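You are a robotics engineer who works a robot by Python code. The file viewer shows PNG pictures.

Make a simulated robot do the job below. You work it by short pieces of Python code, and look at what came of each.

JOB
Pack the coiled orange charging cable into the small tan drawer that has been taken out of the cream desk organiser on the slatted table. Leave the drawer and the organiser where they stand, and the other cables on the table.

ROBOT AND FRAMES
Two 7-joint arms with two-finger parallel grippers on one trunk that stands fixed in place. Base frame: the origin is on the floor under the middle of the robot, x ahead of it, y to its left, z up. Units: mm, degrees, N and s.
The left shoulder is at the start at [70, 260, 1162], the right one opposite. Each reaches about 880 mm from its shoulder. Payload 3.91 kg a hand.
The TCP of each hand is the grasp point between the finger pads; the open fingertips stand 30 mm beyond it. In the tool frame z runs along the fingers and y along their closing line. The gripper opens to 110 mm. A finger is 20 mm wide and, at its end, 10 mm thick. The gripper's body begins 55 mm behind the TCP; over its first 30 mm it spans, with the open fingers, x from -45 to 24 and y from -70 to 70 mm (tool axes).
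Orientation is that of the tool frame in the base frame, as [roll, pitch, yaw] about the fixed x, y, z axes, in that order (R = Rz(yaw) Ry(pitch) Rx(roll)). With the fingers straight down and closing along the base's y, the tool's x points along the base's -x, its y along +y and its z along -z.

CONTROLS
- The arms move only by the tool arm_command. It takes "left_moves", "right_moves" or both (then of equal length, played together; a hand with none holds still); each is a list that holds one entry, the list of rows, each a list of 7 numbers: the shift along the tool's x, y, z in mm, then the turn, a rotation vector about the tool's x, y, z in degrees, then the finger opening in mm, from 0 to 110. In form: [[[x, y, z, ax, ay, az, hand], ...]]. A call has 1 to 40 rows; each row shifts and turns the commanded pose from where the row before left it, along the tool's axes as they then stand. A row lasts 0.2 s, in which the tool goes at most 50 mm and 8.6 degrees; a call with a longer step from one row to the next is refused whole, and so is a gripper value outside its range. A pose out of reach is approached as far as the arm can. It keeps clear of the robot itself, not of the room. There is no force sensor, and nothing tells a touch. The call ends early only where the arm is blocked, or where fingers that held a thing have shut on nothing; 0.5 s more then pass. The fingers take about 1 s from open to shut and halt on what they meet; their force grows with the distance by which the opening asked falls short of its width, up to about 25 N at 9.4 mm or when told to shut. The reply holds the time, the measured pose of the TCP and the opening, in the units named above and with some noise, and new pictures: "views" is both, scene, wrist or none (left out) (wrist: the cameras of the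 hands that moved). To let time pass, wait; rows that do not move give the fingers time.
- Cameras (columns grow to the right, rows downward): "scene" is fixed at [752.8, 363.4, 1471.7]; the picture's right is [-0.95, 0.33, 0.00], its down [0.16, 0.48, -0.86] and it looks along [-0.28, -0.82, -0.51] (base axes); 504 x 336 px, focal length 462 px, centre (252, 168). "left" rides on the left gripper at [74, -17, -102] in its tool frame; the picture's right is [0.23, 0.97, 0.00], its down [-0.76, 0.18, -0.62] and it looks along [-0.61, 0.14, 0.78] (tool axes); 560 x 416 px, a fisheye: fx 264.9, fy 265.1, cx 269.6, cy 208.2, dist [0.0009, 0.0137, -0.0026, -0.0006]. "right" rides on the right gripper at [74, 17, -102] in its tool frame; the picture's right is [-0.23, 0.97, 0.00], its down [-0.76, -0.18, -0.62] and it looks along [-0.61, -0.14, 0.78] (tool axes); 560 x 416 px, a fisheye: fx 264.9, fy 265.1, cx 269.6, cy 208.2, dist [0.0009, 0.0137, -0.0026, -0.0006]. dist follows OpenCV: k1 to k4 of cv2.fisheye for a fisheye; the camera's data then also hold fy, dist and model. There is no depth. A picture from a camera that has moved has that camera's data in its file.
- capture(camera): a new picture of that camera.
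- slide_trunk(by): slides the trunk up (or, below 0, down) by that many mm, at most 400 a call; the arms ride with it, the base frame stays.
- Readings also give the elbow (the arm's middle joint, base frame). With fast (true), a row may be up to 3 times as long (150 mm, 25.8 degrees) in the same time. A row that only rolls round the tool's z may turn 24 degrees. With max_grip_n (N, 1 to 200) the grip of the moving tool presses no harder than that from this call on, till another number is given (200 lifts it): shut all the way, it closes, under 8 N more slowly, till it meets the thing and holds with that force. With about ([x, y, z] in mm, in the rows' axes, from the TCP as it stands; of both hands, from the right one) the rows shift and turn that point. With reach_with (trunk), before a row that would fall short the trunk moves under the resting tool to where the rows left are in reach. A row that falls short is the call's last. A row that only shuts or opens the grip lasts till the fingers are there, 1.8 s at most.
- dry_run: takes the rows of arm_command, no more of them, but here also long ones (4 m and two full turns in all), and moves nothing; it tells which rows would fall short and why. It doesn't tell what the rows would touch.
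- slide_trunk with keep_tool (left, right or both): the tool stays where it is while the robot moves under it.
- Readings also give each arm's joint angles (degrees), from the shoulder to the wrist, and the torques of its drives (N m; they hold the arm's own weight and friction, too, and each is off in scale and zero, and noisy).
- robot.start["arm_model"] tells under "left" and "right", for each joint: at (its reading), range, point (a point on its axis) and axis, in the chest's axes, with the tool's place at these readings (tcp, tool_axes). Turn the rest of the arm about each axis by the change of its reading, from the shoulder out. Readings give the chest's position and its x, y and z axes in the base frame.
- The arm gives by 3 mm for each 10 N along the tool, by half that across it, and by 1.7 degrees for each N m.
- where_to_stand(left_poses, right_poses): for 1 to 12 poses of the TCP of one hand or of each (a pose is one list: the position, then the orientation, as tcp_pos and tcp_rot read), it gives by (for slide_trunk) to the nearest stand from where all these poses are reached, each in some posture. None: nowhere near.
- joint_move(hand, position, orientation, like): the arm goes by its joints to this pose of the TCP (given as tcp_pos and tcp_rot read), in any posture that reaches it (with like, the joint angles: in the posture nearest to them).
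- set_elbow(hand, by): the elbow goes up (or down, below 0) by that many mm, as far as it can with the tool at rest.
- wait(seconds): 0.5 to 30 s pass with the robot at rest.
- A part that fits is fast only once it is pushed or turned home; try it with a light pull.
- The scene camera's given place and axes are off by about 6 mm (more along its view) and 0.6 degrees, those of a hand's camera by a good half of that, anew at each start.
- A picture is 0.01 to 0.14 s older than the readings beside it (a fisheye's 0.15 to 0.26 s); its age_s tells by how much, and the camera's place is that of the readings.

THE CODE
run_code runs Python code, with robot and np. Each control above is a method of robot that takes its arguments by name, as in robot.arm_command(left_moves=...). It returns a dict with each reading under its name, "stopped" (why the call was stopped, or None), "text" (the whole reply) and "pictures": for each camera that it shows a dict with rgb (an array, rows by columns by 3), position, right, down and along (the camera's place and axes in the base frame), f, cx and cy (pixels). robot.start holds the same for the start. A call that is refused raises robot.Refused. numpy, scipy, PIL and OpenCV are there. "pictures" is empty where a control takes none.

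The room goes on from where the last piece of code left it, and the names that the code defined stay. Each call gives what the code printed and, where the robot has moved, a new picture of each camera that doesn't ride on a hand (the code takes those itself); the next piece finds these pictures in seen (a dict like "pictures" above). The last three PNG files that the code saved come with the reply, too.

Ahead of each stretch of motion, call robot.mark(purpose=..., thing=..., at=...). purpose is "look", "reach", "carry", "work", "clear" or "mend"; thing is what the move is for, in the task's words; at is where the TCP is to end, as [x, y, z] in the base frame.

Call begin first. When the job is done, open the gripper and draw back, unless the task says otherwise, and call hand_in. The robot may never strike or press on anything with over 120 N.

Request:
begin()

```text
The code runs in /workdir/runs/start0.
t: 0.0
left_tcp_pos: [526.7, -20.7, 1156.6]
left_tcp_rot: [-180.0, -0.1, -179.9]
left_width: 110.1
left_joint angles: [143.3, -12.5, -135.8, 77.5, -38.5, 62.0, -172.1]
left_joint torques: [13.31, 9.41, 3.75, -6.93, 0.08, 0.02, 0.03]
left_elbow: [305.1, 158.2, 1440.0]
right_tcp_pos: [433.5, -461.9, 1223.7]
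right_tcp_rot: [-180.0, 0.1, -180.0]
right_width: 110.2
right_joint angles: [-13.8, 146.7, 17.5, 95.2, -76.4, 53.4, 118.5]
right_joint torques: [11.55, 11.11, 5.07, -6.27, 0.14, -0.18, -0.03]
right_elbow: [174.6, -459.3, 1465.3]
trunk travel left (down, up): [-672.0, 268.0]
chest position: [0.7, -1.1, 1162.1]
chest axes: [[1.0, -0.0002, -0.0001], [0.0002, 1.0, 0.0002], [0.0001, -0.0002, 1.0]]
at 0 s; pictures: scene
```

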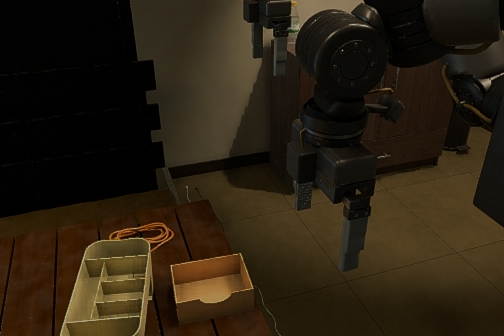

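```python
from PIL import Image
import cv2
print({k:(v if k not in('pictures','text') else None) for k,v in robot.start.items()})
P={}
for c in ['scene','left','right']:
    r=robot.capture(camera=c)
    p=r['pictures'][c]; P[c]=p
    print(c,{k:v for k,v in p.items() if k!='rgb'})
    im=Image.fromarray(p['rgb']); im=im.resize((im.width*2,im.height*2),Image.LANCZOS); im.save(f'{c}0.png')
```

```text
{'stopped': None, 'text': None, 't': 0.0, 'left_tcp_pos': [526.7, -20.7, 1156.6], 'left_tcp_rot': [-180.0, -0.1, -179.9], 'left_width': 110.1, 'left_joint angles': [143.3, -12.5, -135.8, 77.5, -38.5, 62.0, -172.1], 'left_joint torques': [13.31, 9.41, 3.75, -6.93, 0.08, 0.02, 0.03], 'left_elbow': [305.1, 158.2, 1440.0], 'right_tcp_pos': [433.5, -461.9, 1223.7], 'right_tcp_rot': [-180.0, 0.1, -180.0], 'right_width': 110.2, 'right_joint angles': [-13.8, 146.7, 17.5, 95.2, -76.4, 53.4, 118.5], 'right_joint torques': [11.55, 11.11, 5.07, -6.27, 0.14, -0.18, -0.03], 'right_elbow': [174.6, -459.3, 1465.3], 'trunk travel left (down, up)': [-672.0, 268.0], 'chest position': [0.7, -1.1, 1162.1], 'chest axes': [[1.0, -0.0002, -0.0001], [0.0002, 1.0, 0.0002], [0.0001, -0.0002, 1.0]], 'pictures': None, 'arm_model': {'left': {'at': [143.27, -12.55, -135.78, 77.51, -38.48, 61.98, -172.07], 'range': [[-66.0, 170.0], [-23.0, 147.0], [-147.0, 147.0], [2.0, 144.0], [-84.0, 84.0], [-115.0, 115.0], [-172.0, 172.0]], 'point': [[69.8, 188.0, 0.0], [69.8, 260.4, 0.0], [136.1, 235.8, 88.9], [305.7, 157.1, 279.1], [459.0, -10.0, 221.1], [526.8, -19.5, 184.7], [526.8, -19.5, 129.7]], 'axis': [[0.0, -1.0, 0.0002], [-0.8016, 0.0001, 0.5979], [-0.5836, 0.2171, -0.7825], [0.6522, 0.6994, -0.2924], [-0.4652, 0.0647, -0.8829], [0.1381, 0.9904, -0.0002], [-0.0001, 0.0002, 1.0]], 'slides': [False, False, False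, False, False, False, False], 'tcp': [526.8, -19.5, -5.3], 'tool_axes': [[-1.0, 0.0001, -0.0001], [0.0001, 1.0, -0.0002], [0.0001, -0.0002, -1.0]]}, 'right': {'at': [-13.76, 146.68, 17.47, 95.18, -76.45, 53.37, 118.54], 'range': [[-66.0, 170.0], [-23.0, 147.0], [-147.0, 147.0], [2.0, 144.0], [-84.0, 84.0], [-115.0, 115.0], [-172.0, 172.0]], 'point': [[69.8, -187.5, 0.1], [69.8, -259.9, 0.1], [92.4, -322.2, 92.3], [174.9, -459.9, 305.2], [402.8, -406.7, 297.7], [432.5, -461.4, 251.4], [432.5, -461.4, 196.4]], 'axis': [[0.0, -1.0, 0.0002], [-0.9713, 0.0001, 0.2377], [0.1986, -0.5492, 0.8118], [-0.167, 0.7972, 0.5802], [0.285, -0.5243, 0.8024], [0.8785, 0.4778, 0.0001], [0.0001, 0.0001, -1.0]], 'slides': [False, False, False, False, False, False, False], 'tcp': [432.6, -461.3, 61.4], 'tool_axes': [[-1.0, 0.0, -0.0001], [0.0, 1.0, 0.0001], [0.0001, 0.0001, -1.0]]}}}
scene {'position': array([ 752.8,  363.4, 1471.7]), 'right': array([-0.9457,  0.325 ,  0.    ]), 'down': array([ 0.1644,  0.4785, -0.8626]), 'along': array([-0.2804, -0.8157, -0.506 ]), 'f': 461.6, 'cx': 252.0, 'cy': 168.0, 'age_s': 0.09}
left {'position': array([ 453.5,  -38.3, 1258.5]), 'right': array([-0.2281,  0.9736, -0.0012]), 'down': array([0.7617, 0.1792, 0.6227]), 'along': array([ 0.6065,  0.1412, -0.7825]), 'f': 264.9, 'cx': 269.6, 'cy': 208.2, 'fy': 265.1, 'dist': array([ 0.0009,  0.0137, -0.0026, -0.0006]), 'model': 'fisheye', 'age_s': 0.174}
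right {'position': array([ 360.2, -444.4, 1324.2]), 'right': array([2.273e-01, 9.738e-01, 3.000e-04]), 'down': array([ 0.7622, -0.1781,  0.6223]), 'along': array([ 0.6061, -0.1413, -0.7828]), 'f': 264.9, 'cx': 269.6, 'cy': 208.2, 'fy': 265.1, 'dist': array([ 0.0009,  0.0137, -0.0026, -0.0006]), 'model': 'fisheye', 'age_s': 0.236}
at 0 s; pictures: scene0.png, left0.png, right0.png
```

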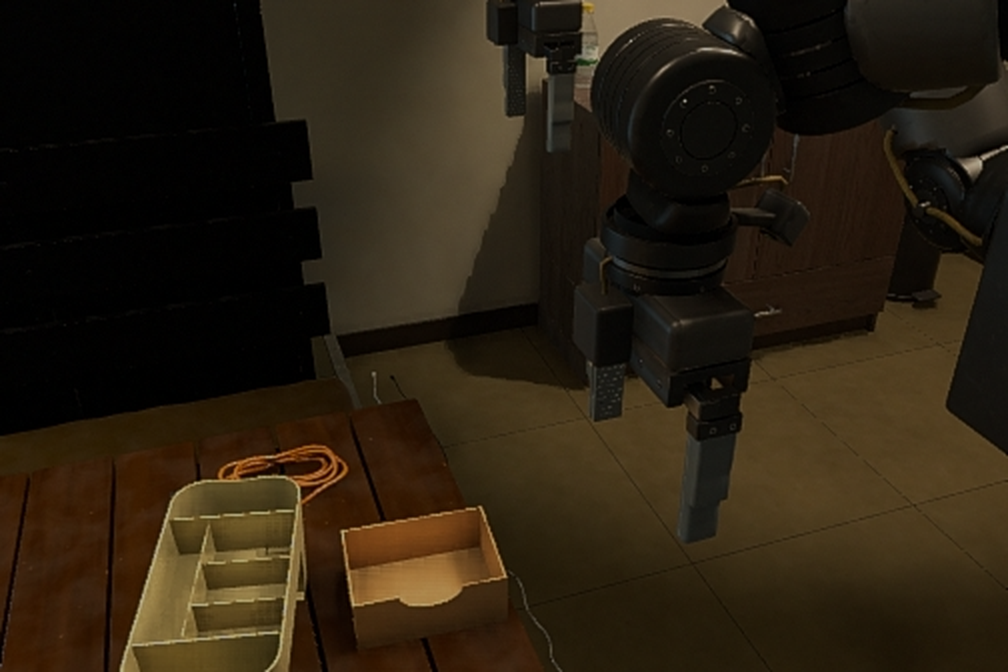

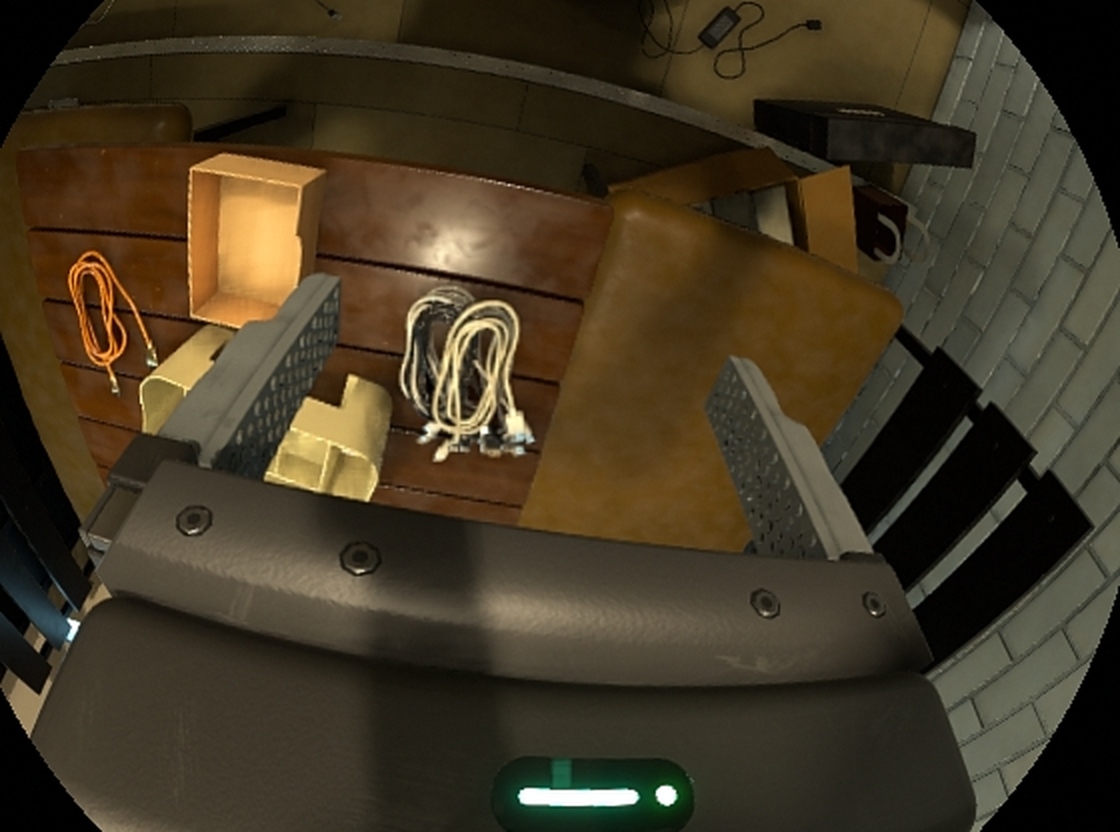

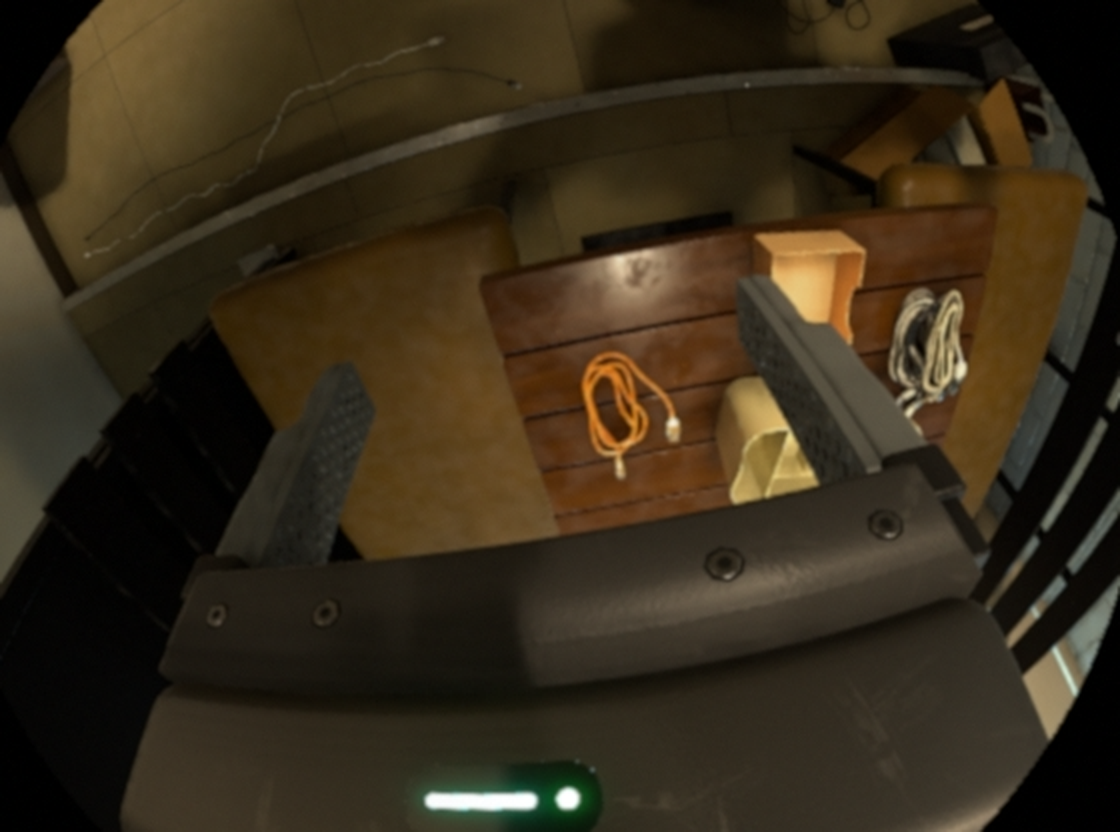

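```python
def ray(p,u,v):
    if p.get('model')=='fisheye':
        K=np.array([[p['f'],0,p['cx']],[0,p['fy'],p['cy']],[0,0,1.]])
        x,y=cv2.fisheye.undistortPoints(np.array([[[u,v]]],float),K,np.array(p['dist'],float))[0,0]
    else:
        x=(u-p['cx'])/p['f']; y=(v-p['cy'])/p['f']
    d=np.array(p['along'])+x*np.array(p['right'])+y*np.array(p['down'])
    return np.array(p['position'],float),d/np.linalg.norm(d)
def proj(p,X):
    X=np.atleast_2d(np.array(X,float))-p['position']
    c=np.stack([X@p['right'],X@p['down'],X@p['along']],1)
    if p.get('model')=='fisheye':
        r=np.hypot(c[:,0],c[:,1]);th=np.arctan2(r,c[:,2]);k=p['dist']
        td=th*(1+k[0]*th**2+k[1]*th**4+k[2]*th**6+k[3]*th**8)
        return np.stack([p['cx']+p['f']*td*c[:,0]/r,p['cy']+p['fy']*td*c[:,1]/r],1)
    return np.stack([p['cx']+p['f']*c[:,0]/c[:,2],p['cy']+p['f']*c[:,1]/c[:,2]],1)
def tri(obs):
    A=np.zeros((3,3));b=np.zeros(3);R=[ray(*o) for o in obs]
    for o,d in R:
        M=np.eye(3)-np.outer(d,d);A+=M;b+=M@o
    X=np.linalg.solve(A,b)
    return X.round(1),[round(float(np.linalg.norm(np.cross(X-o,d))),1) for o,d in R]
def onz(p,u,v,z):
    o,d=ray(p,u,v);return (o+d*(z-o[2])/d[2]).round(1)
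from PIL import ImageDraw
def crop(p,box,s,name,grid=10,pts=None,gain=1.0):
    a=np.clip(p['rgb'].astype(float)*gain,0,255).astype(np.uint8)
    im=Image.fromarray(a).crop(box); im=im.resize((im.width*s,im.height*s),Image.BICUBIC)
    d=ImageDraw.Draw(im)
    for u in range((box[0]//grid+1)*grid,box[2],grid):
        x=(u-box[0]+.5)*s; d.line([x,0,x,8],fill='cyan'); d.text((x+2,8),str(u),fill='cyan')
    for v in range((box[1]//grid+1)*grid,box[3],grid):
        y=(v-box[1]+.5)*s; d.line([0,y,8,y],fill='cyan'); d.text((10,y-5),str(v),fill='cyan')
    if pts is not None:
        for u,v in pts:
            x=(u-box[0]+.5)*s;y=(v-box[1]+.5)*s; d.ellipse([x-3,y-3,x+3,y+3],outline='lime')
    im.save(name)
crop(P['scene'],(90,200,280,336),6,'a.png',gain=1.4)
crop(P['left'],(10,60,180,230),6,'b.png')
crop(P['right'],(270,100,450,260),6,'c.png')
```

```text
at 0 s; pictures: a.png, b.png, c.png
```

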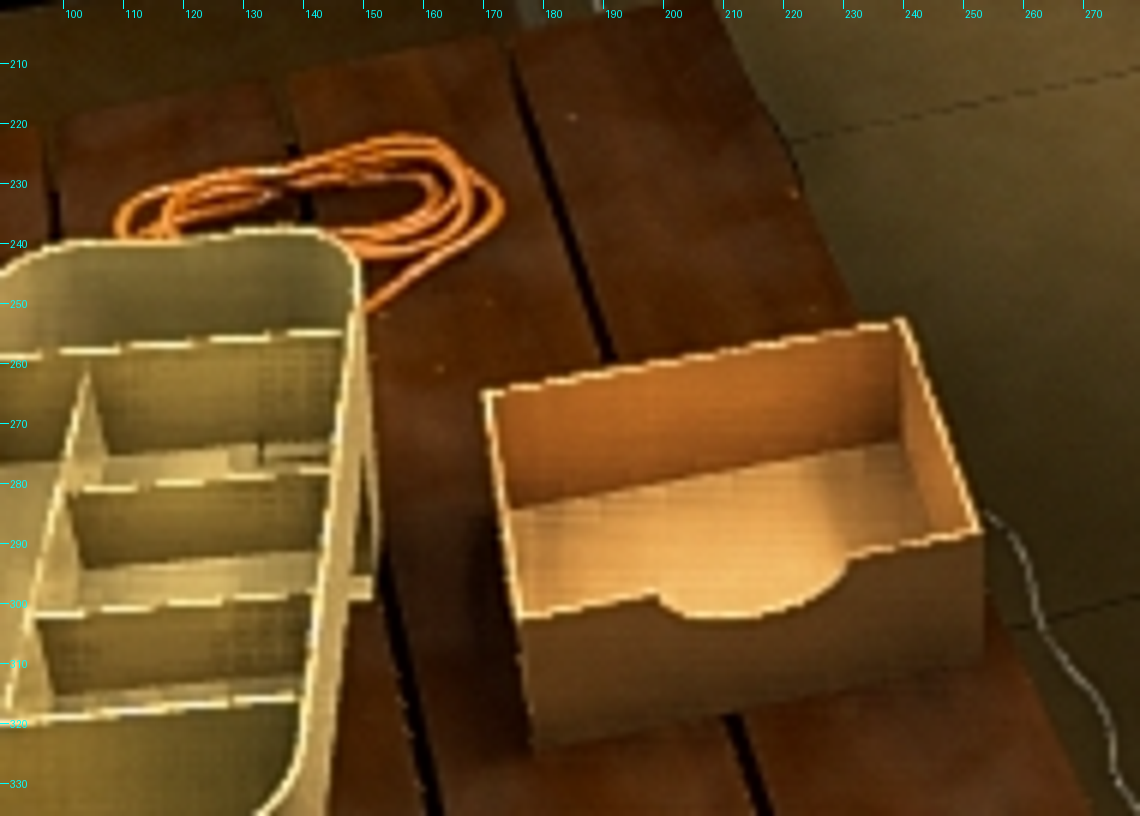

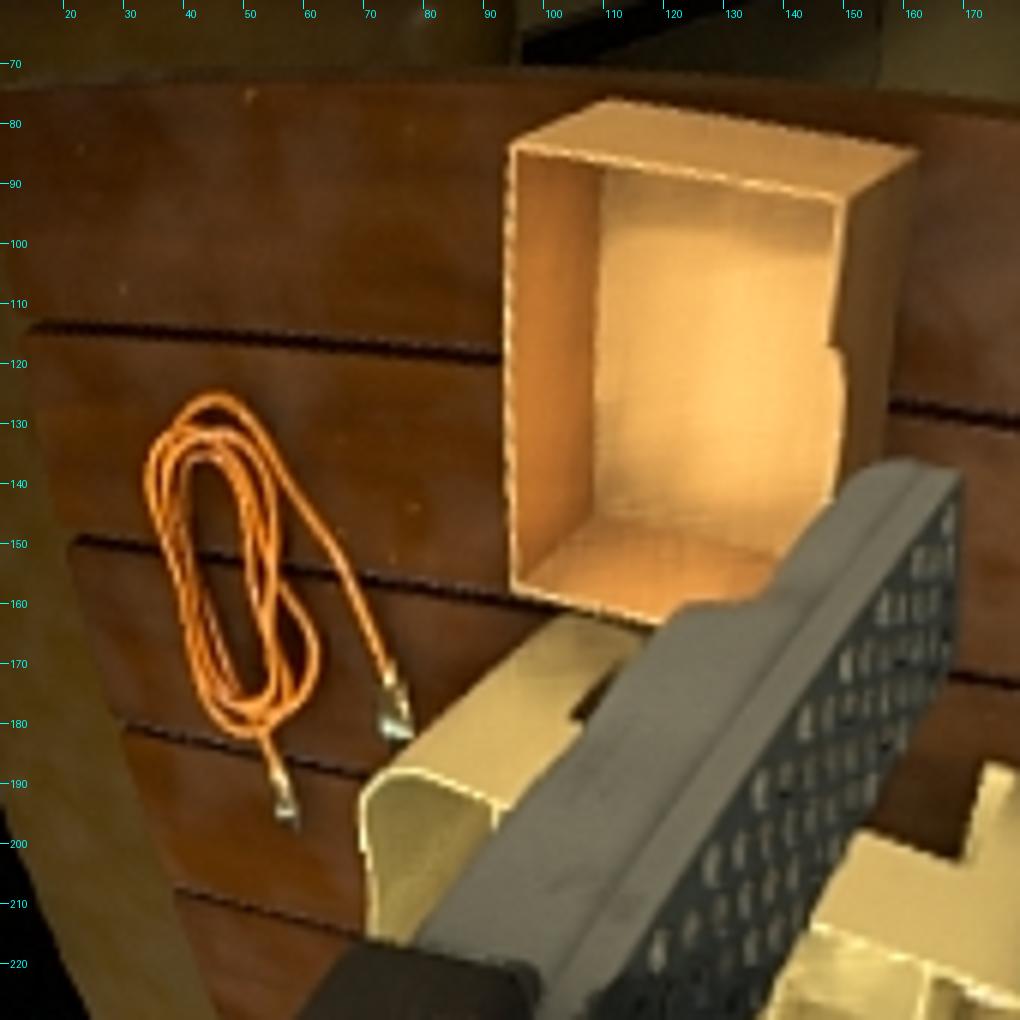

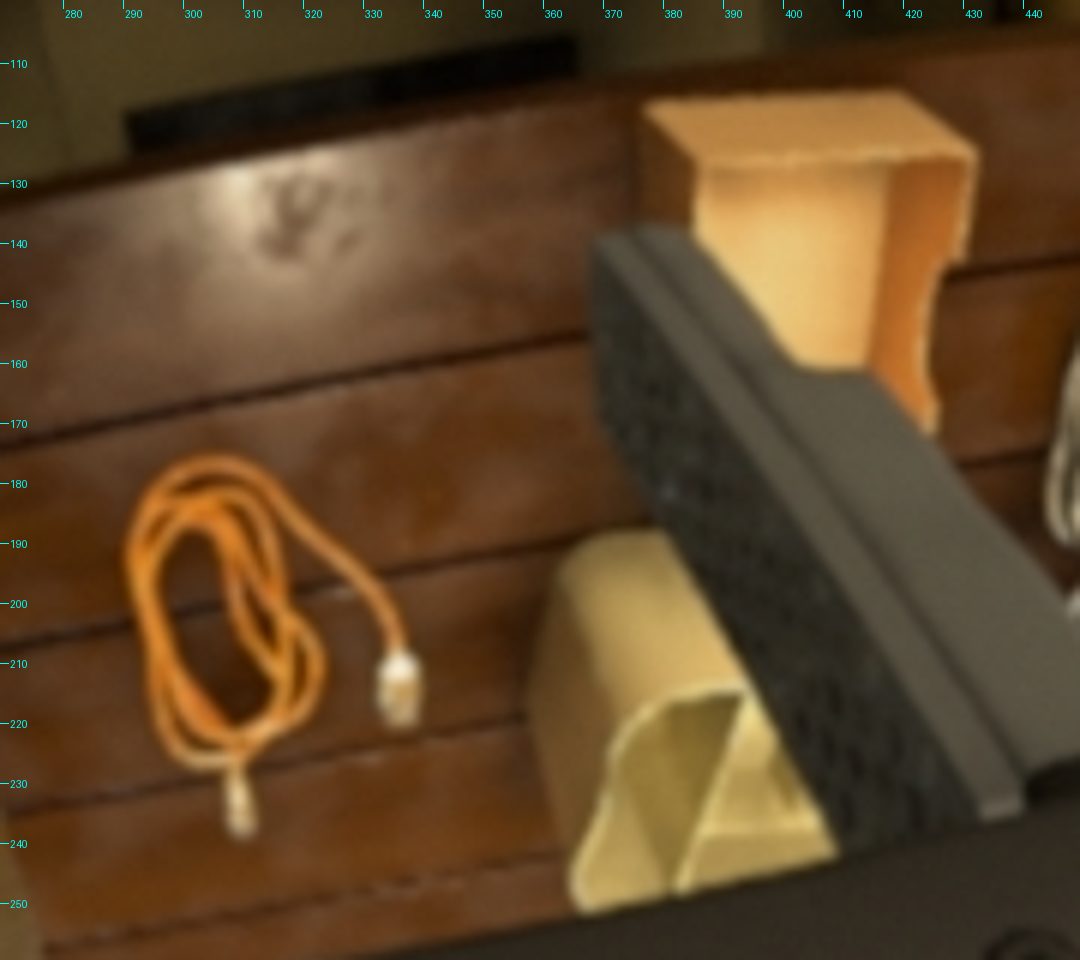

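```python
S,L,R_=P['scene'],P['left'],P['right']
print('rim near-right(-x,-y)',tri([(S,239.8,252.8),(L,95,84),(R_,385.5,126.5)]))
print('rim near-left',tri([(S,252.5,287.8),(L,149.5,92.5),(R_,431.5,125)]))
print('rim far-right',tri([(S,170.5,265.3),(L,95,157.5)]))
print('bottom near-left',tri([(S,253,309),(L,162.5,85),(R_,419.5,114.8)]))
print('bottom near-right',tri([(L,110,76),(R_,376.5,116.8)]))
print('table corner',tri([(S,207.5,199.5),(L,9,75.5),(R_,240.5,139.5)]))
print('usb',tri([(L,76,182),(R_,336,219.5)]))
print('small',tri([(L,58,197.5),(R_,310,238.5)]))
print('near loop',tri([(L,45.5,126),(R_,305.5,176.5),(S,172.5,234)]))
for z in [800]:
    pass
```

```text
rim near-right(-x,-y) (array([ 557.3, -278.4,  898.2]), [4.1, 5.5, 2.1])
rim near-left (array([ 564.3, -182.6,  900.5]), [3.8, 5.0, 2.4])
rim far-right (array([ 688.5, -290.8,  896.7]), [6.1, 6.1])
bottom near-left (array([ 563.8, -181.8,  849.6]), [3.4, 5.3, 3.0])
bottom near-right (array([ 553.5, -279.8,  858.4]), [2.6, 2.6])
table corner (array([ 554.1, -548.4,  846. ]), [5.5, 7.8, 3.4])
usb (array([ 783.5, -383.4,  865.4]), [0.2, 0.2])
small (array([ 835.9, -452. ,  865.1]), [3.2, 3.2])
near loop (array([ 659.7, -438.2,  854.5]), [9.8, 1.6, 8.5])
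at 0 s; pictures: none, as the robot has not moved
```

```python
def ortho(p,z,x0,x1,y0,y1,s,name=None,gain=1.0,grid=20,pts=None):
    # picture: right = +y, down = +x
    xs=np.arange(x0,x1,1/s);ys=np.arange(y0,y1,1/s)
    Y,X=np.meshgrid(ys,xs)
    uv=proj(p,np.stack([X.ravel(),Y.ravel(),np.full(X.size,z)],1)).astype(np.float32)
    a=cv2.remap(p['rgb'],uv[:,0].reshape(X.shape),uv[:,1].reshape(X.shape),cv2.INTER_CUBIC)
    im=Image.fromarray(np.clip(a*float(gain),0,255).astype(np.uint8));d=ImageDraw.Draw(im)
    for x in range(int(np.ceil(x0/grid))*grid,x1,grid):
        d.text((0,(x-x0)*s-5),str(x),fill='cyan')
        for y in range(int(np.ceil(y0/grid))*grid,y1,grid):
            d.ellipse([(y-y0)*s-1,(x-x0)*s-1,(y-y0)*s+1,(x-x0)*s+1],fill='cyan')
    for y in range(int(np.ceil(y0/grid))*grid,y1,grid): d.text(((y-y0)*s-10,0),str(y),fill='cyan')
    if pts is not None:
        for q in pts:
            u=(q[1]-y0)*s;v=(q[0]-x0)*s; d.ellipse([u-3,v-3,u+3,v+3],outline='lime')
    if name: im.save(name)
    return im
for c,n in zip(['scene','left','right'],'abc'):
    ortho(P[c],852,520,880,-560,-140,2.5,n+'.png',gain=1.2)
```

```text
at 0 s; pictures: a.png, b.png, c.png
```

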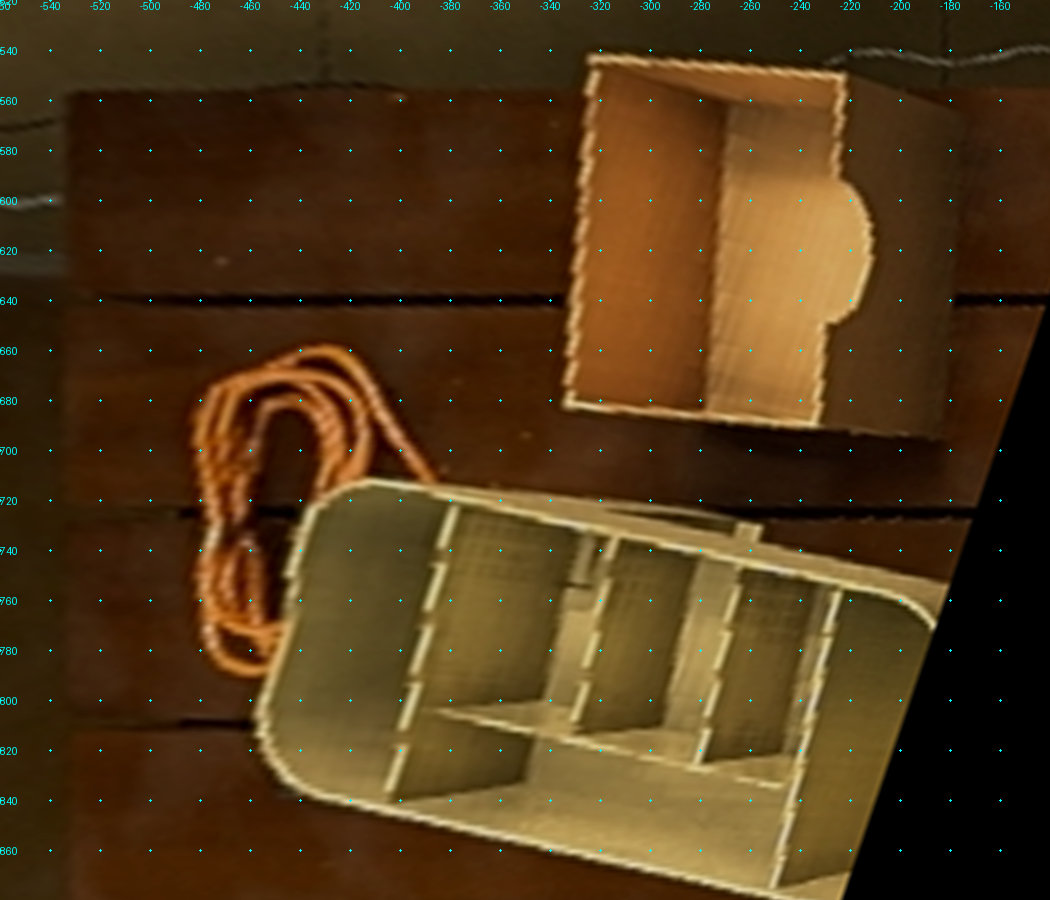

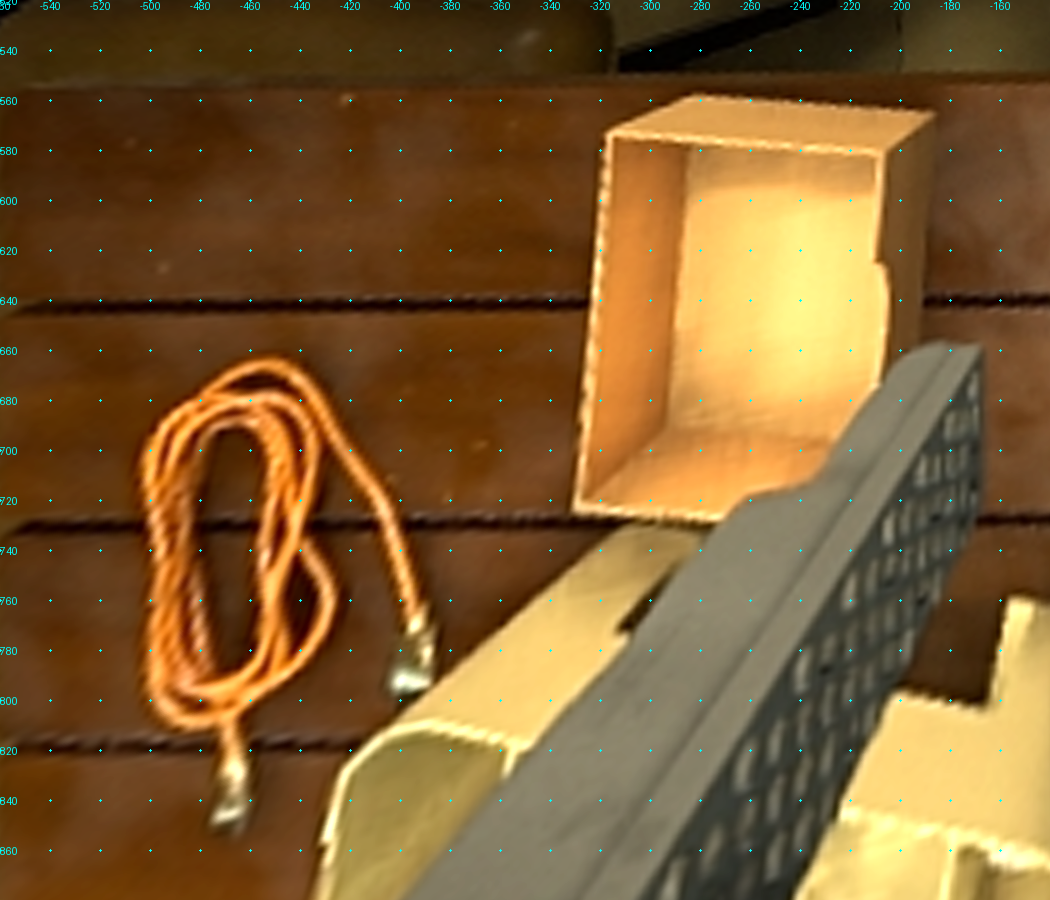

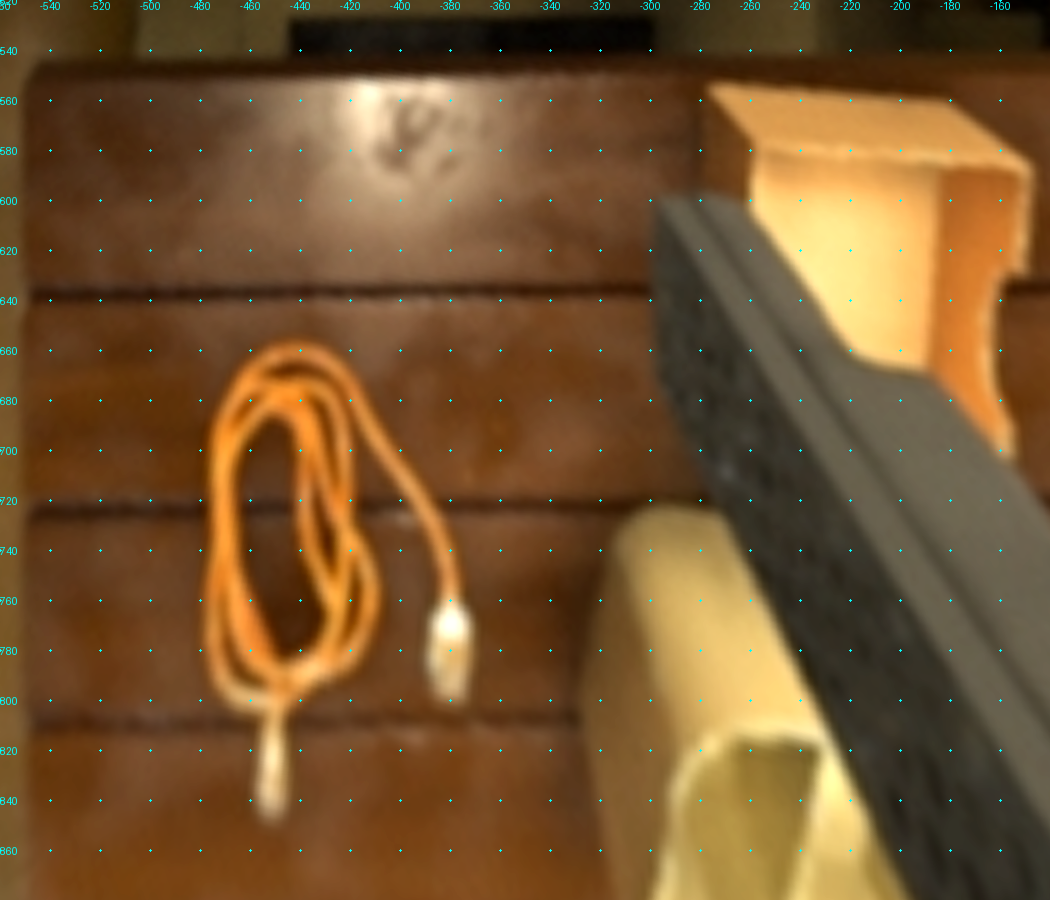

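```python
from scipy.spatial.transform import Rotation as Rot
from scipy.optimize import least_squares
import copy
def px(p,x,y,z=852): return tuple(proj(p,[x,y,z])[0])
def o2(p,u,v): return px(p,520+v/2.5,-560+u/2.5)
pts={ # name: (obs, on table?)
'rnr':([(0,239.8,252.8),(1,95,84),(2,385.5,126.5)],'rim'),
'rnl':([(0,252.5,287.8),(1,149.5,92.5),(2,431.5,125)],'rim'),
'rfr':([(0,170.5,265.3),(1,95,157.5)],'rim'),
'rfl':([(0,176.2,302.3)],'rim'),
'bnl':([(0,253,309),(1,162.5,85),(2,419.5,114.8)],'t'),
'bnr':([(1,110,76),(2,376.5,116.8)],'t'),
'spot':([(0,*o2(S,222,261)),(1,*o2(L,164,268))],'t'),
'spot2':([(0,*o2(S,526,435)),(1,*o2(L,479,444))],'t'),
'spot3':([(0,*o2(S,399,98)),(1,*o2(L,347,100))],'t'),
'notch':([(0,230.5,292.3),(1,148.2,117),(2,429.3,142.5)],'rim'),
'usb':([(1,76,182),(2,336,219.5)],'c'),
'small':([(1,58,197.5),(2,310,238.5)],'c'),
}
lines=[[(0,*o2(S,200,300)),(0,*o2(S,1000,299)),(1,*o2(L,100,308)),(1,*o2(L,1000,300)),(2,*o2(R_,100,293)),(2,*o2(R_,600,290))],
[(0,*o2(S,190,513)),(0,*o2(S,900,514)),(1,*o2(L,100,526)),(1,*o2(L,1000,519)),(2,*o2(R_,100,513)),(2,*o2(R_,600,505))],
[(0,*o2(S,220,724)),(1,*o2(L,100,746)),(2,*o2(R_,100,723)),(2,*o2(R_,550,720))]]
def adj(p,q):
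    p=dict(p);M=Rot.from_rotvec(np.radians(q[3:])).as_matrix()
    p['position']=p['position']+q[:3]
    for k in('right','down','along'):p[k]=M@p[k]
    return p
names=list(pts)
X0=np.concatenate([np.zeros(18),[852,900]]+[onz([S,L,R_][pts[n][0][0][0]],*pts[n][0][0][1:],900 if pts[n][1]=='rim' else 852)[:2] for n in names]+[[638,725,812]])
def res(x):
    C=[adj(p,x[6*i:6*i+6]) for i,p in enumerate([S,L,R_])];r=[]
    for i,(a,b) in enumerate([(5,.45),(2.5,.25),(2.5,.25)]):
        r+=list(x[6*i:6*i+3]/a)+list(x[6*i+3:6*i+6]/b)
    for j,n in enumerate(names):
        z={'rim':x[19],'t':x[18],'c':x[18]+4}[pts[n][1]]
        for c,u,v in pts[n][0]:
            r+=list((proj(C[c],[*x[20+2*j:22+2*j],z])[0]-[u,v])/(1.2 if pts[n][1]=='c' else .5))
    for j,l in enumerate(lines):
        for c,u,v in l:
            o,d=ray(C[c],u,v);r.append(((o+d*(x[18]-o[2])/d[2])[0]-x[-3+j])/1.3)
    return np.array(r)
sol=least_squares(res,X0,diff_step=None);x=sol.x
print(sol.cost,x[:18].reshape(3,6).round(2),x[18:20],np.sqrt(np.diag(np.linalg.inv(sol.jac.T@sol.jac)))[18:22])
for j,n in enumerate(names):print(n,x[20+2*j:22+2*j].round(1))
print(x[-3:])
Sa,La,Ra=[adj(p,x[6*i:6*i+6]) for i,p in enumerate([S,L,R_])]
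def Rm(rpy): return Rot.from_euler('xyz',rpy,degrees=True)
def ori(yaw=0,tilt=0,roll=0):
    # yaw about z; tilt>0 : fingers point forward (+x)
    return Rot.from_euler('z',yaw,degrees=True)*Rot.from_euler('y',-tilt,degrees=True)*Rot.from_euler('x',roll,degrees=True)*Rm([180,0,180])
for t in [0,10,20,-15]:
  for pos in ([715,-437,885],[620,-235,890]):
    r=robot.where_to_stand(right_poses=[pos+list(ori(0,t).as_euler('xyz',degrees=True))]);print(t,pos,r['text'])
```

```text
12.667330369795003 [[-3.54  2.    2.22 -0.62 -0.09  0.  ]
 [ 0.21 -0.53 -0.38  0.3   0.17 -0.24]
 [ 0.67  0.03 -0.18  0.02 -0.12 -0.19]] [856.27429365 905.03021067] [4.01776508 3.61636956 2.29092254 2.3705647 ]
rnr [ 555.2 -278.8]
rnl [ 562.5 -184.5]
rfr [ 684.2 -288.8]
rfl [ 691.5 -195.1]
bnl [ 562.  -183.2]
bnr [ 554.1 -279.5]
spot [ 620.8 -485. ]
spot2 [ 690.9 -361.5]
spot3 [ 555.2 -413.1]
notch [ 600.3 -186. ]
usb [ 785.7 -385.1]
small [ 838.3 -454.1]
[636.17145387 722.3331315  807.37968461]
0 [715, -437, 885] by: None
0 [620, -235, 890] by: 0.0
10 [715, -437, 885] by: -100.0
10 [620, -235, 890] by: 0.0
20 [715, -437, 885] by: -100.0
20 [620, -235, 890] by: 0.0
-15 [715, -437, 885] by: None
-15 [620, -235, 890] by: -100.0
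at 0 s; pictures: scene
```

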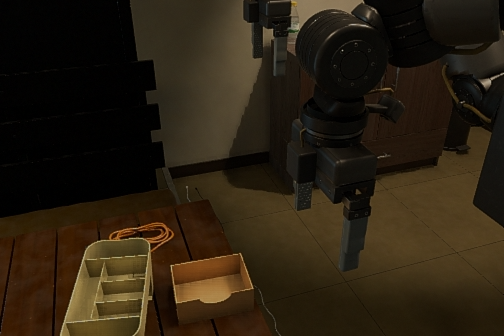

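```python
from scipy.spatial.transform import Slerp
def state(hand='right',n=1):
    rs=[robot.capture(camera=hand) for _ in range(n)]
    return np.mean([r[hand+'_tcp_pos'] for r in rs],0),Rot.concatenate([Rm(r[hand+'_tcp_rot']) for r in rs]).mean(),rs[-1]
def rows_from(p0,R0,poses):
    rows=[]
    for p,R,w in poses:
        rows.append([float(v) for v in list(R0.inv().apply(np.array(p)-p0))+list((R0.inv()*R).as_rotvec(degrees=True))+[w]])
        p0,R0=np.array(p,float),R
    return rows
def seg(p0,R0,w0,p1,R1,w1,step=35,astep=6,n=None,ease=True):
    p0=np.array(p0,float);p1=np.array(p1,float)
    rv=(R0.inv()*R1).as_rotvec()
    k=1.3 if ease else 1
    if n is None:n=int(max(1,np.ceil(k*np.linalg.norm(p1-p0)/step),np.ceil(k*np.degrees(np.linalg.norm(rv))/astep)))
    out=[]
    for i in range(1,n+1):
        s=i/n
        if ease:s=.5*s+.5*(3*s*s-2*s**3)
        out.append((p0+(p1-p0)*s,R0*Rot.from_rotvec(rv*s),w0+(w1-w0)*s))
    return out
p0,R0,_=state()
for t in [12,15,20,25,30]:
    Rg=ori(0,t);tip=np.array([715,-435,857]);g=tip-Rg.apply([0,0,30])
    pre=g+[-30,0,95]
    poses=seg(p0,R0,110,pre,Rg,110)+seg(pre,Rg,110,g,Rg,110)
    r=robot.dry_run(right_moves=[rows_from(p0,R0,poses)]);print(t,g,len(poses),r['text'])
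```

```text
Traceback (most recent call last):
  File "code6", line 23, in <module>
    p0,R0,_=state()
            ~~~~~^^
  File "code6", line 5, in state
    return np.mean([r[hand+'_tcp_pos'] for r in rs],0),Rot.concatenate([Rm(r[hand+'_tcp_rot']) for r in rs]).mean(),rs[-1]
                    ~^^^^^^^^^^^^^^^^^
KeyError: 'right_tcp_pos'
at 0 s; pictures: none, as the robot has not moved
```

```python
print(robot.capture(camera='right').keys())
last=robot.start
def cur(hand='right'): return np.array(last[hand+'_tcp_pos'],float),Rm(last[hand+'_tcp_rot'])
p0,R0=cur()
for t in [12,15,20,25,30]:
    Rg=ori(0,t);tip=np.array([715,-435,857]);g=tip-Rg.apply([0,0,30])
    pre=g+[-30,0,95]
    poses=seg(p0,R0,110,pre,Rg,110)+seg(pre,Rg,110,g,Rg,110)
    r=robot.dry_run(right_moves=[rows_from(p0,R0,poses)]);print(t,g,len(poses),r['text'])
```

```text
dict_keys(['stopped', 'text', 'taken', 'pictures'])
12 [ 708.76264928 -435.          886.34442802] 17 right hand would fall short: row 14, 15, 16, 17 (row 14: joint 1, 2 at its end (1 is at the shoulder); short by 11.0 mm and 0.0 degrees; another posture of the arm reaches the last pose; with reach_with the robot looks for a place from which the rows are in reach)
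15 [ 707.23542865 -435.          885.97777479] 17 right hand would fall short: row 15, 16, 17 (row 15: joint 1, 2 at its end (1 is at the shoulder); short by 17.0 mm and 0.0 degrees; another posture of the arm reaches the last pose; with reach_with the robot looks for a place from which the rows are in reach)
20 [ 704.7393957  -435.          885.19077862] 17 right hand would fall short: row 16, 17 (row 16: joint 1, 2 at its end (1 is at the shoulder); short by 17.0 mm and 0.0 degrees; another posture of the arm reaches the last pose; with reach_with the robot looks for a place from which the rows are in reach)
25 [ 702.32145215 -435.          884.18923361] 17 right hand would fall short: row 17 (row 17: joint 1, 2 at its end (1 is at the shoulder); short by 19.0 mm and 0.0 degrees; another posture of the arm reaches the last pose; with reach_with the robot looks for a place from which the rows are in reach)
30 [ 700.         -435.          882.98076211] 17 right hand would fall short: row 17 (row 17: joint 1, 2 at its end (1 is at the shoulder); short by 7.0 mm and 0.0 degrees; another posture of the arm reaches the last pose; with reach_with the robot looks for a place from which the rows are in reach)
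at 0 s; pictures: scene
```

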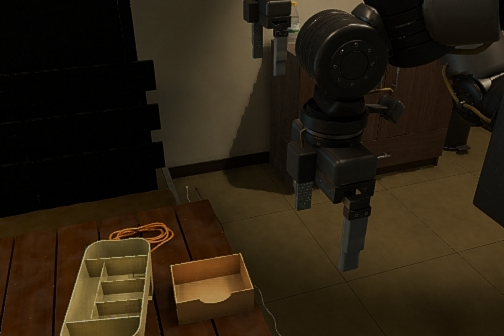

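```python
for dz in [80,120,160,200]:
  for t in [12,18,25]:
    Rg=ori(0,t);tip=np.array([715,-435,857+dz]);g=tip-Rg.apply([0,0,30])
    pre=g+[-30,0,95]
    d1=np.array([610,-236,990+dz]);d2=np.array([610,-236,892+dz]);Rd=ori(-4,-10)
    poses=seg(p0,R0,110,pre,Rg,110,step=60)+seg(pre,Rg,110,g,Rg,110)+seg(g,Rg,110,pre,Rg,110)+seg(pre,Rg,110,d1,Rd,110,step=60)+seg(d1,Rd,110,d2,Rd,110)
    r=robot.dry_run(right_moves=[rows_from(p0,R0,poses)]);print(dz,t,len(poses),r['text'])
AM=robot.start['arm_model']
def fk(q,hand='right'):
    m=AM[hand];T=np.eye(4);out=[]
    for i in range(7):
        a=np.array(m['axis'][i]);a=a/np.linalg.norm(a);pt=np.array(m['point'][i])
        out.append(T[:3,:3]@pt+T[:3,3])
        M=Rot.from_rotvec(a*np.radians(q[i]-m['at'][i])).as_matrix();E=np.eye(4);E[:3,:3]=M;E[:3,3]=pt-M@pt;T=T@E
    return T[:3,:3]@m['tcp']+T[:3,3],T[:3,:3]@np.array(m['tool_axes']).T,out
def ik(p,R,chest,q0,hand='right'):
    rg=np.array(AM[hand]['range'])
    def f(q):
        a,M,_=fk(q,hand);return np.r_[a+chest-p,5*(R.inv()*Rot.from_matrix(M)).as_rotvec(degrees=True)]
    s=least_squares(f,np.clip(q0,rg[:,0]+.1,rg[:,1]-.1),bounds=(rg[:,0],rg[:,1]),max_nfev=60);return s.x,s.cost
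rng=np.random.default_rng(0);rg=np.array(AM['right']['range'])
for cz in [1162,1040]:
  for i in range(12):
    q,c=ik(np.array([705,-435,885]),ori(0,18),np.array([0,0,cz]),rng.uniform(rg[:,0],rg[:,1]))
    if c<1:print(cz,q.round(0),(fk(q)[2][3]+[0,0,cz]).round(0))
```

```text
80 12 24 right hand would fall short: row 7, 8, 9, 10, 11, 12, 13, 14, 15, 16, 17, 18, 19, 20, 21, 22, 23, 24 (row 7: joint 1, 2, 5 at its end (1 is at the shoulder); short by 11.0 mm and 0.0 degrees; another posture of the arm reaches the last pose; with reach_with the robot looks for a place from which the rows are in reach)
80 18 26 right hand would fall short: row 11, 18, 19, 20, 21, 22, 23, 24, 25, 26 (row 11: joint 1, 2 at its end (1 is at the shoulder); short by 7.0 mm and 0.0 degrees; another posture of the arm reaches the last pose; with reach_with the robot looks for a place from which the rows are in reach)
80 25 27 right hand would fall short: row 19, 20, 21, 22, 23, 24, 25, 26, 27 (row 19: joint 1, 2, 5 at its end (1 is at the shoulder); short by 21.0 mm and 4.0 degrees; another posture of the arm reaches the last pose; with reach_with the robot looks for a place from which the rows are in reach)
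120 12 23 right hand would fall short: row 5, 6, 7, 8, 9, 10, 11, 12, 13, 14, 15, 16, 17, 18, 19, 20, 21, 22, 23 (row 5: joint 2, 5 at its end (1 is at the shoulder); short by 14.0 mm and 0.0 degrees; another posture of the arm reaches the last pose; with reach_with the robot looks for a place from which the rows are in reach)
120 18 25 right hand would fall short: row 16, 17, 18, 19, 20, 21, 22, 23, 24, 25 (row 16: joint 2, 5 at its end (1 is at the shoulder); short by 28.0 mm and 4.0 degrees; another posture of the arm reaches the last pose; with reach_with the robot looks for a place from which the rows are in reach)
120 25 26 right hand would fall short: row 17, 18, 19, 20, 21, 22, 23, 24, 25, 26 (row 17: joint 2, 5 at its end (1 is at the shoulder); short by 7.0 mm and 1.0 degrees; another posture of the arm reaches the last pose; with reach_with the robot looks for a place from which the rows are in reach)
160 12 23 right hand would fall short: row 4, 5, 6, 7, 8, 9, 10, 11, 12, 13, 14, 15, 16, 17, 18, 19, 20, 21, 22, 23 (row 4: joint 2, 5 at its end (1 is at the shoulder); short by 10.0 mm and 0.0 degrees; another posture of the arm reaches the last pose; with reach_with the robot looks for a place from which the rows are in reach)
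160 18 25 right hand would fall short: row 6, 14, 15, 16, 17, 18, 19, 20, 21, 22, 23, 24, 25 (row 6: joint 2, 5 at its end (1 is at the shoulder); short by 9.0 mm and 0.0 degrees; another posture of the arm reaches the last pose; with reach_with the robot looks for a place from which the rows are in reach)
160 25 26 right hand would fall short: row 17, 18, 19, 20, 21, 22, 23, 24, 25, 26 (row 17: joint 2, 5 at its end (1 is at the shoulder); short by 27.0 mm and 5.0 degrees; another posture of the arm reaches the last pose; with reach_with the robot looks for a place from which the rows are in reach)
200 12 23 right hand would fall short: row 3, 4, 5, 6, 7, 8, 9, 10, 11, 12, 13, 14, 15, 16, 17, 18, 19, 20, 21, 22, 23 (row 3: joint 2, 5 at its end (1 is at the shoulder); short by 9.0 mm and 0.0 degrees; another posture of the arm reaches the last pose; with reach_with the robot looks for a place from which the rows are in reach)
200 18 25 right hand would fall short: row 5, 6, 7, 8, 9, 10, 11, 12, 13, 14, 15, 16, 17, 18, 19, 20, 21, 22, 23, 24, 25 (row 5: joint 2, 5 at its end (1 is at the shoulder); short by 31.0 mm and 2.0 degrees; another posture of the arm reaches the last pose; with reach_with the robot looks for a place from which the rows are in reach)
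200 25 26 right hand would fall short: row 16, 17, 18, 19, 20, 21, 22, 26 (row 16: joint 2, 5 at its end (1 is at the shoulder); short by 21.0 mm and 4.0 degrees; another posture of the arm reaches the last pose; with reach_with the robot looks for a place from which the rows are in reach)
1162 [ 91.  37. -99.  52. -66.   1. 106.] [ 391. -463. 1162.]
1162 [  53.   10.   25.   63.  -35. -101.    8.] [ 381. -341.  960.]
1162 [  78.    0.   55.   39.   84.  -45. -117.] [ 443. -285. 1099.]
1162 [ 83.  36. -75.  46. -75. -14.  96.] [ 391. -460. 1130.]
1040 [-66. 147.  50.  59. -59.  23. 120.] [ 380. -446. 1156.]
1040 [  63.   17.   -4.   65.   37. -115.  -43.] [ 407. -366.  900.]
at 0 s; pictures: scene
```

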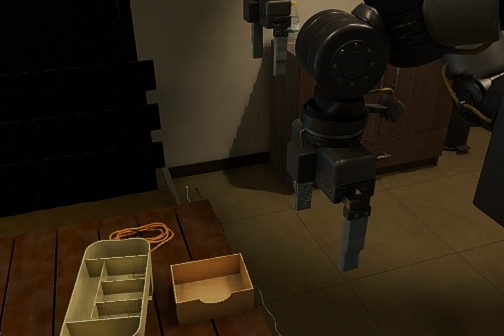

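```python
def ikm(p,R,cz,q0,hand='right'):
    rg=np.array(AM[hand]['range']);chest=np.array([0,0,cz])
    def f(q):
        a,M,_=fk(q,hand);m=np.minimum(q-rg[:,0],rg[:,1]-q)
        return np.r_[a+chest-p,5*(R.inv()*Rot.from_matrix(M)).as_rotvec(degrees=True),2*np.exp(-m/15)]
    s=least_squares(f,np.clip(q0,rg[:,0]+.1,rg[:,1]-.1),bounds=(rg[:,0],rg[:,1]),max_nfev=80);q=s.x
    return q.round(0),round(float(np.linalg.norm(s.fun[:6])),1),round(float(np.minimum(q-rg[:,0],rg[:,1]-q).min())),(fk(q,hand)[2][3]+chest).round(0)
for cz in [1162,1100]:
  for p,Rr in [([670,-437,985],ori(0,15)),([705,-435,885],ori(0,10)),([705,-435,885],ori(0,15)),([705,-435,885],ori(0,20)),([610,-236,1000],ori(-4,0)),([610,-236,890],ori(-4,0)),([610,-236,890],ori(-4,15)),([610,-236,930],ori(-4,-15)),([600,-236,930],ori(-4,-25)),([610,-236,900],ori(30,0)),([610,-236,900],ori(-35,0))]:
    print(cz,p,Rr.apply([0,0,1]).round(2),*ikm(np.array(p),Rr,cz,[110,25,-125,60,-40,20,110]))
```

```text
1162 [670, -437, 985] [ 0.26  0.   -0.97] [ 113.   38. -125.   67.  -64.   17.  121.] 0.0 20 [ 365. -474. 1267.]
1162 [705, -435, 885] [ 0.17  0.   -0.98] [  96.   27. -124.   40.  -63.   24.  110.] 0.0 21 [ 419. -407. 1184.]
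1162 [705, -435, 885] [ 0.26  0.   -0.97] [  97.   33. -119.   51.  -59.   15.  114.] 0.0 25 [ 401. -443. 1189.]
1162 [705, -435, 885] [ 0.34  0.   -0.94] [  97.   38. -115.   59.  -56.    7.  116.] 0.0 28 [ 385. -470. 1186.]
1162 [610, -236, 1000] [ 0.  0. -1.] [ 118.   19. -127.   80.  -67.   31.  152.] 0.0 17 [ 402. -359. 1317.]
1162 [610, -236, 890] [ 0.  0. -1.] [ 104.   21. -123.   78.  -65.   19.  152.] 0.0 19 [ 426. -369. 1236.]
1162 [610, -236, 890] [ 0.26 -0.02 -0.97] [ 102.   28. -114.   93.  -65.   -5.  158.] 0.0 14 [ 413. -413. 1219.]
1162 [610, -236, 930] [-0.26  0.02 -0.97] [ 107.    9. -136.   59.  -72.   48.  138.] 0.0 11 [ 437. -299. 1252.]
1162 [600, -236, 930] [-0.42  0.03 -0.91] [ 103.    1. -147.   44.  -83.   65.  121.] 8.0 0 [ 445. -252. 1220.]
1162 [610, -236, 900] [-0.  0. -1.] [ 107.   20. -126.   79.  -63.   21.  119.] 0.0 21 [ 424. -366. 1249.]
1162 [610, -236, 900] [ 0.  0. -1.] [  95.   23. -100.   71.  -84.    7.  172.] 6.6 0 [ 429. -380. 1187.]
1100 [670, -437, 985] [ 0.26  0.   -0.97] [ 120.   35. -128.   64.  -68.   23.  119.] 0.0 16 [ 359. -460. 1243.]
1100 [705, -435, 885] [ 0.17  0.   -0.98] [ 103.   26. -128.   41.  -66.   29.  110.] 0.0 18 [ 415. -405. 1163.]
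1100 [705, -435, 885] [ 0.26  0.   -0.97] [ 105.   32. -123.   53.  -63.   19.  115.] 0.0 21 [ 396. -441. 1169.]
1100 [705, -435, 885] [ 0.34  0.   -0.94] [ 105.   37. -119.   61.  -60.   11.  118.] 0.0 24 [ 380. -468. 1167.]
1100 [610, -236, 1000] [ 0.  0. -1.] [ 125.   16. -131.   77.  -69.   39.  150.] 0.0 15 [ 384. -344. 1296.]
1100 [610, -236, 890] [ 0.  0. -1.] [ 112.   20. -125.   80.  -66.   25.  153.] 0.0 18 [ 414. -366. 1221.]
1100 [610, -236, 890] [ 0.26 -0.02 -0.97] [ 110.   28. -116.   95.  -67.    2.  161.] 0.0 11 [ 401. -410. 1208.]
1100 [610, -236, 930] [-0.26  0.02 -0.97] [ 114.    7. -141.   58.  -74.   56.  135.] 0.1 6 [ 425. -288. 1231.]
1100 [600, -236, 930] [-0.42  0.03 -0.91] [ 111.    3. -147.   51.  -84.   67.  122.] 15.8 0 [ 433. -261. 1210.]
1100 [610, -236, 900] [-0.  0. -1.] [ 114.   19. -128.   80.  -65.   27.  120.] 0.0 19 [ 410. -362. 1233.]
1100 [610, -236, 900] [ 0.  0. -1.] [ 104.   22. -107.   71.  -84.   17.  172.] 10.8 0 [ 423. -373. 1180.]
at 0 s; pictures: none, as the robot has not moved
```

```python
robot.mark(purpose='reach',thing='coiled orange charging cable',at=[655,-440,1040])
last=robot.joint_move(hand='right',position=[655,-440,1040],orientation=[float(v) for v in ori(0,15).as_euler('xyz',degrees=True)],like=[118,38,-127,68,-66,21,121])
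print(last['text'])
def snap(c='right'):
    return robot.capture(camera=c)['pictures'][c]
import time
time.sleep(.3)
R1=snap()
Image.fromarray(R1['rgb']).resize((1120,832),Image.LANCZOS).save('a.png')
ortho(R1,856,520,880,-560,-140,2.5,'b.png')
```

```text
t: 5.0
left_tcp_pos: [526.9, -20.4, 1156.4]
left_tcp_rot: [-180.0, -0.1, -179.9]
left_width: 110.1
left_joint angles: [143.2, -12.6, -135.8, 77.4, -38.5, 62.0, -172.1]
left_joint torques: [13.51, 9.68, 3.2, -7.6, 0.06, 0.03, 0.05]
left_elbow: [305.2, 158.4, 1440.5]
right_tcp_pos: [655.4, -439.8, 1039.7]
right_tcp_rot: [179.9, 15.1, 180.0]
right_width: 110.2
right_joint angles: [118.7, 39.5, -122.6, 69.0, -71.1, 18.2, 119.5]
right_joint torques: [21.02, -6.16, 7.13, -3.35, 0.46, -0.34, 0.01]
right_elbow: [350.1, -478.8, 1295.1]
trunk travel left (down, up): [-672.0, 268.0]
chest position: [0.8, -0.8, 1162.0]
chest axes: [[1.0, 0.0, -0.0002], [0.0, 1.0, 0.0], [0.0002, 0.0, 1.0]]
at 5 s; pictures: scene, a.png, b.png
```

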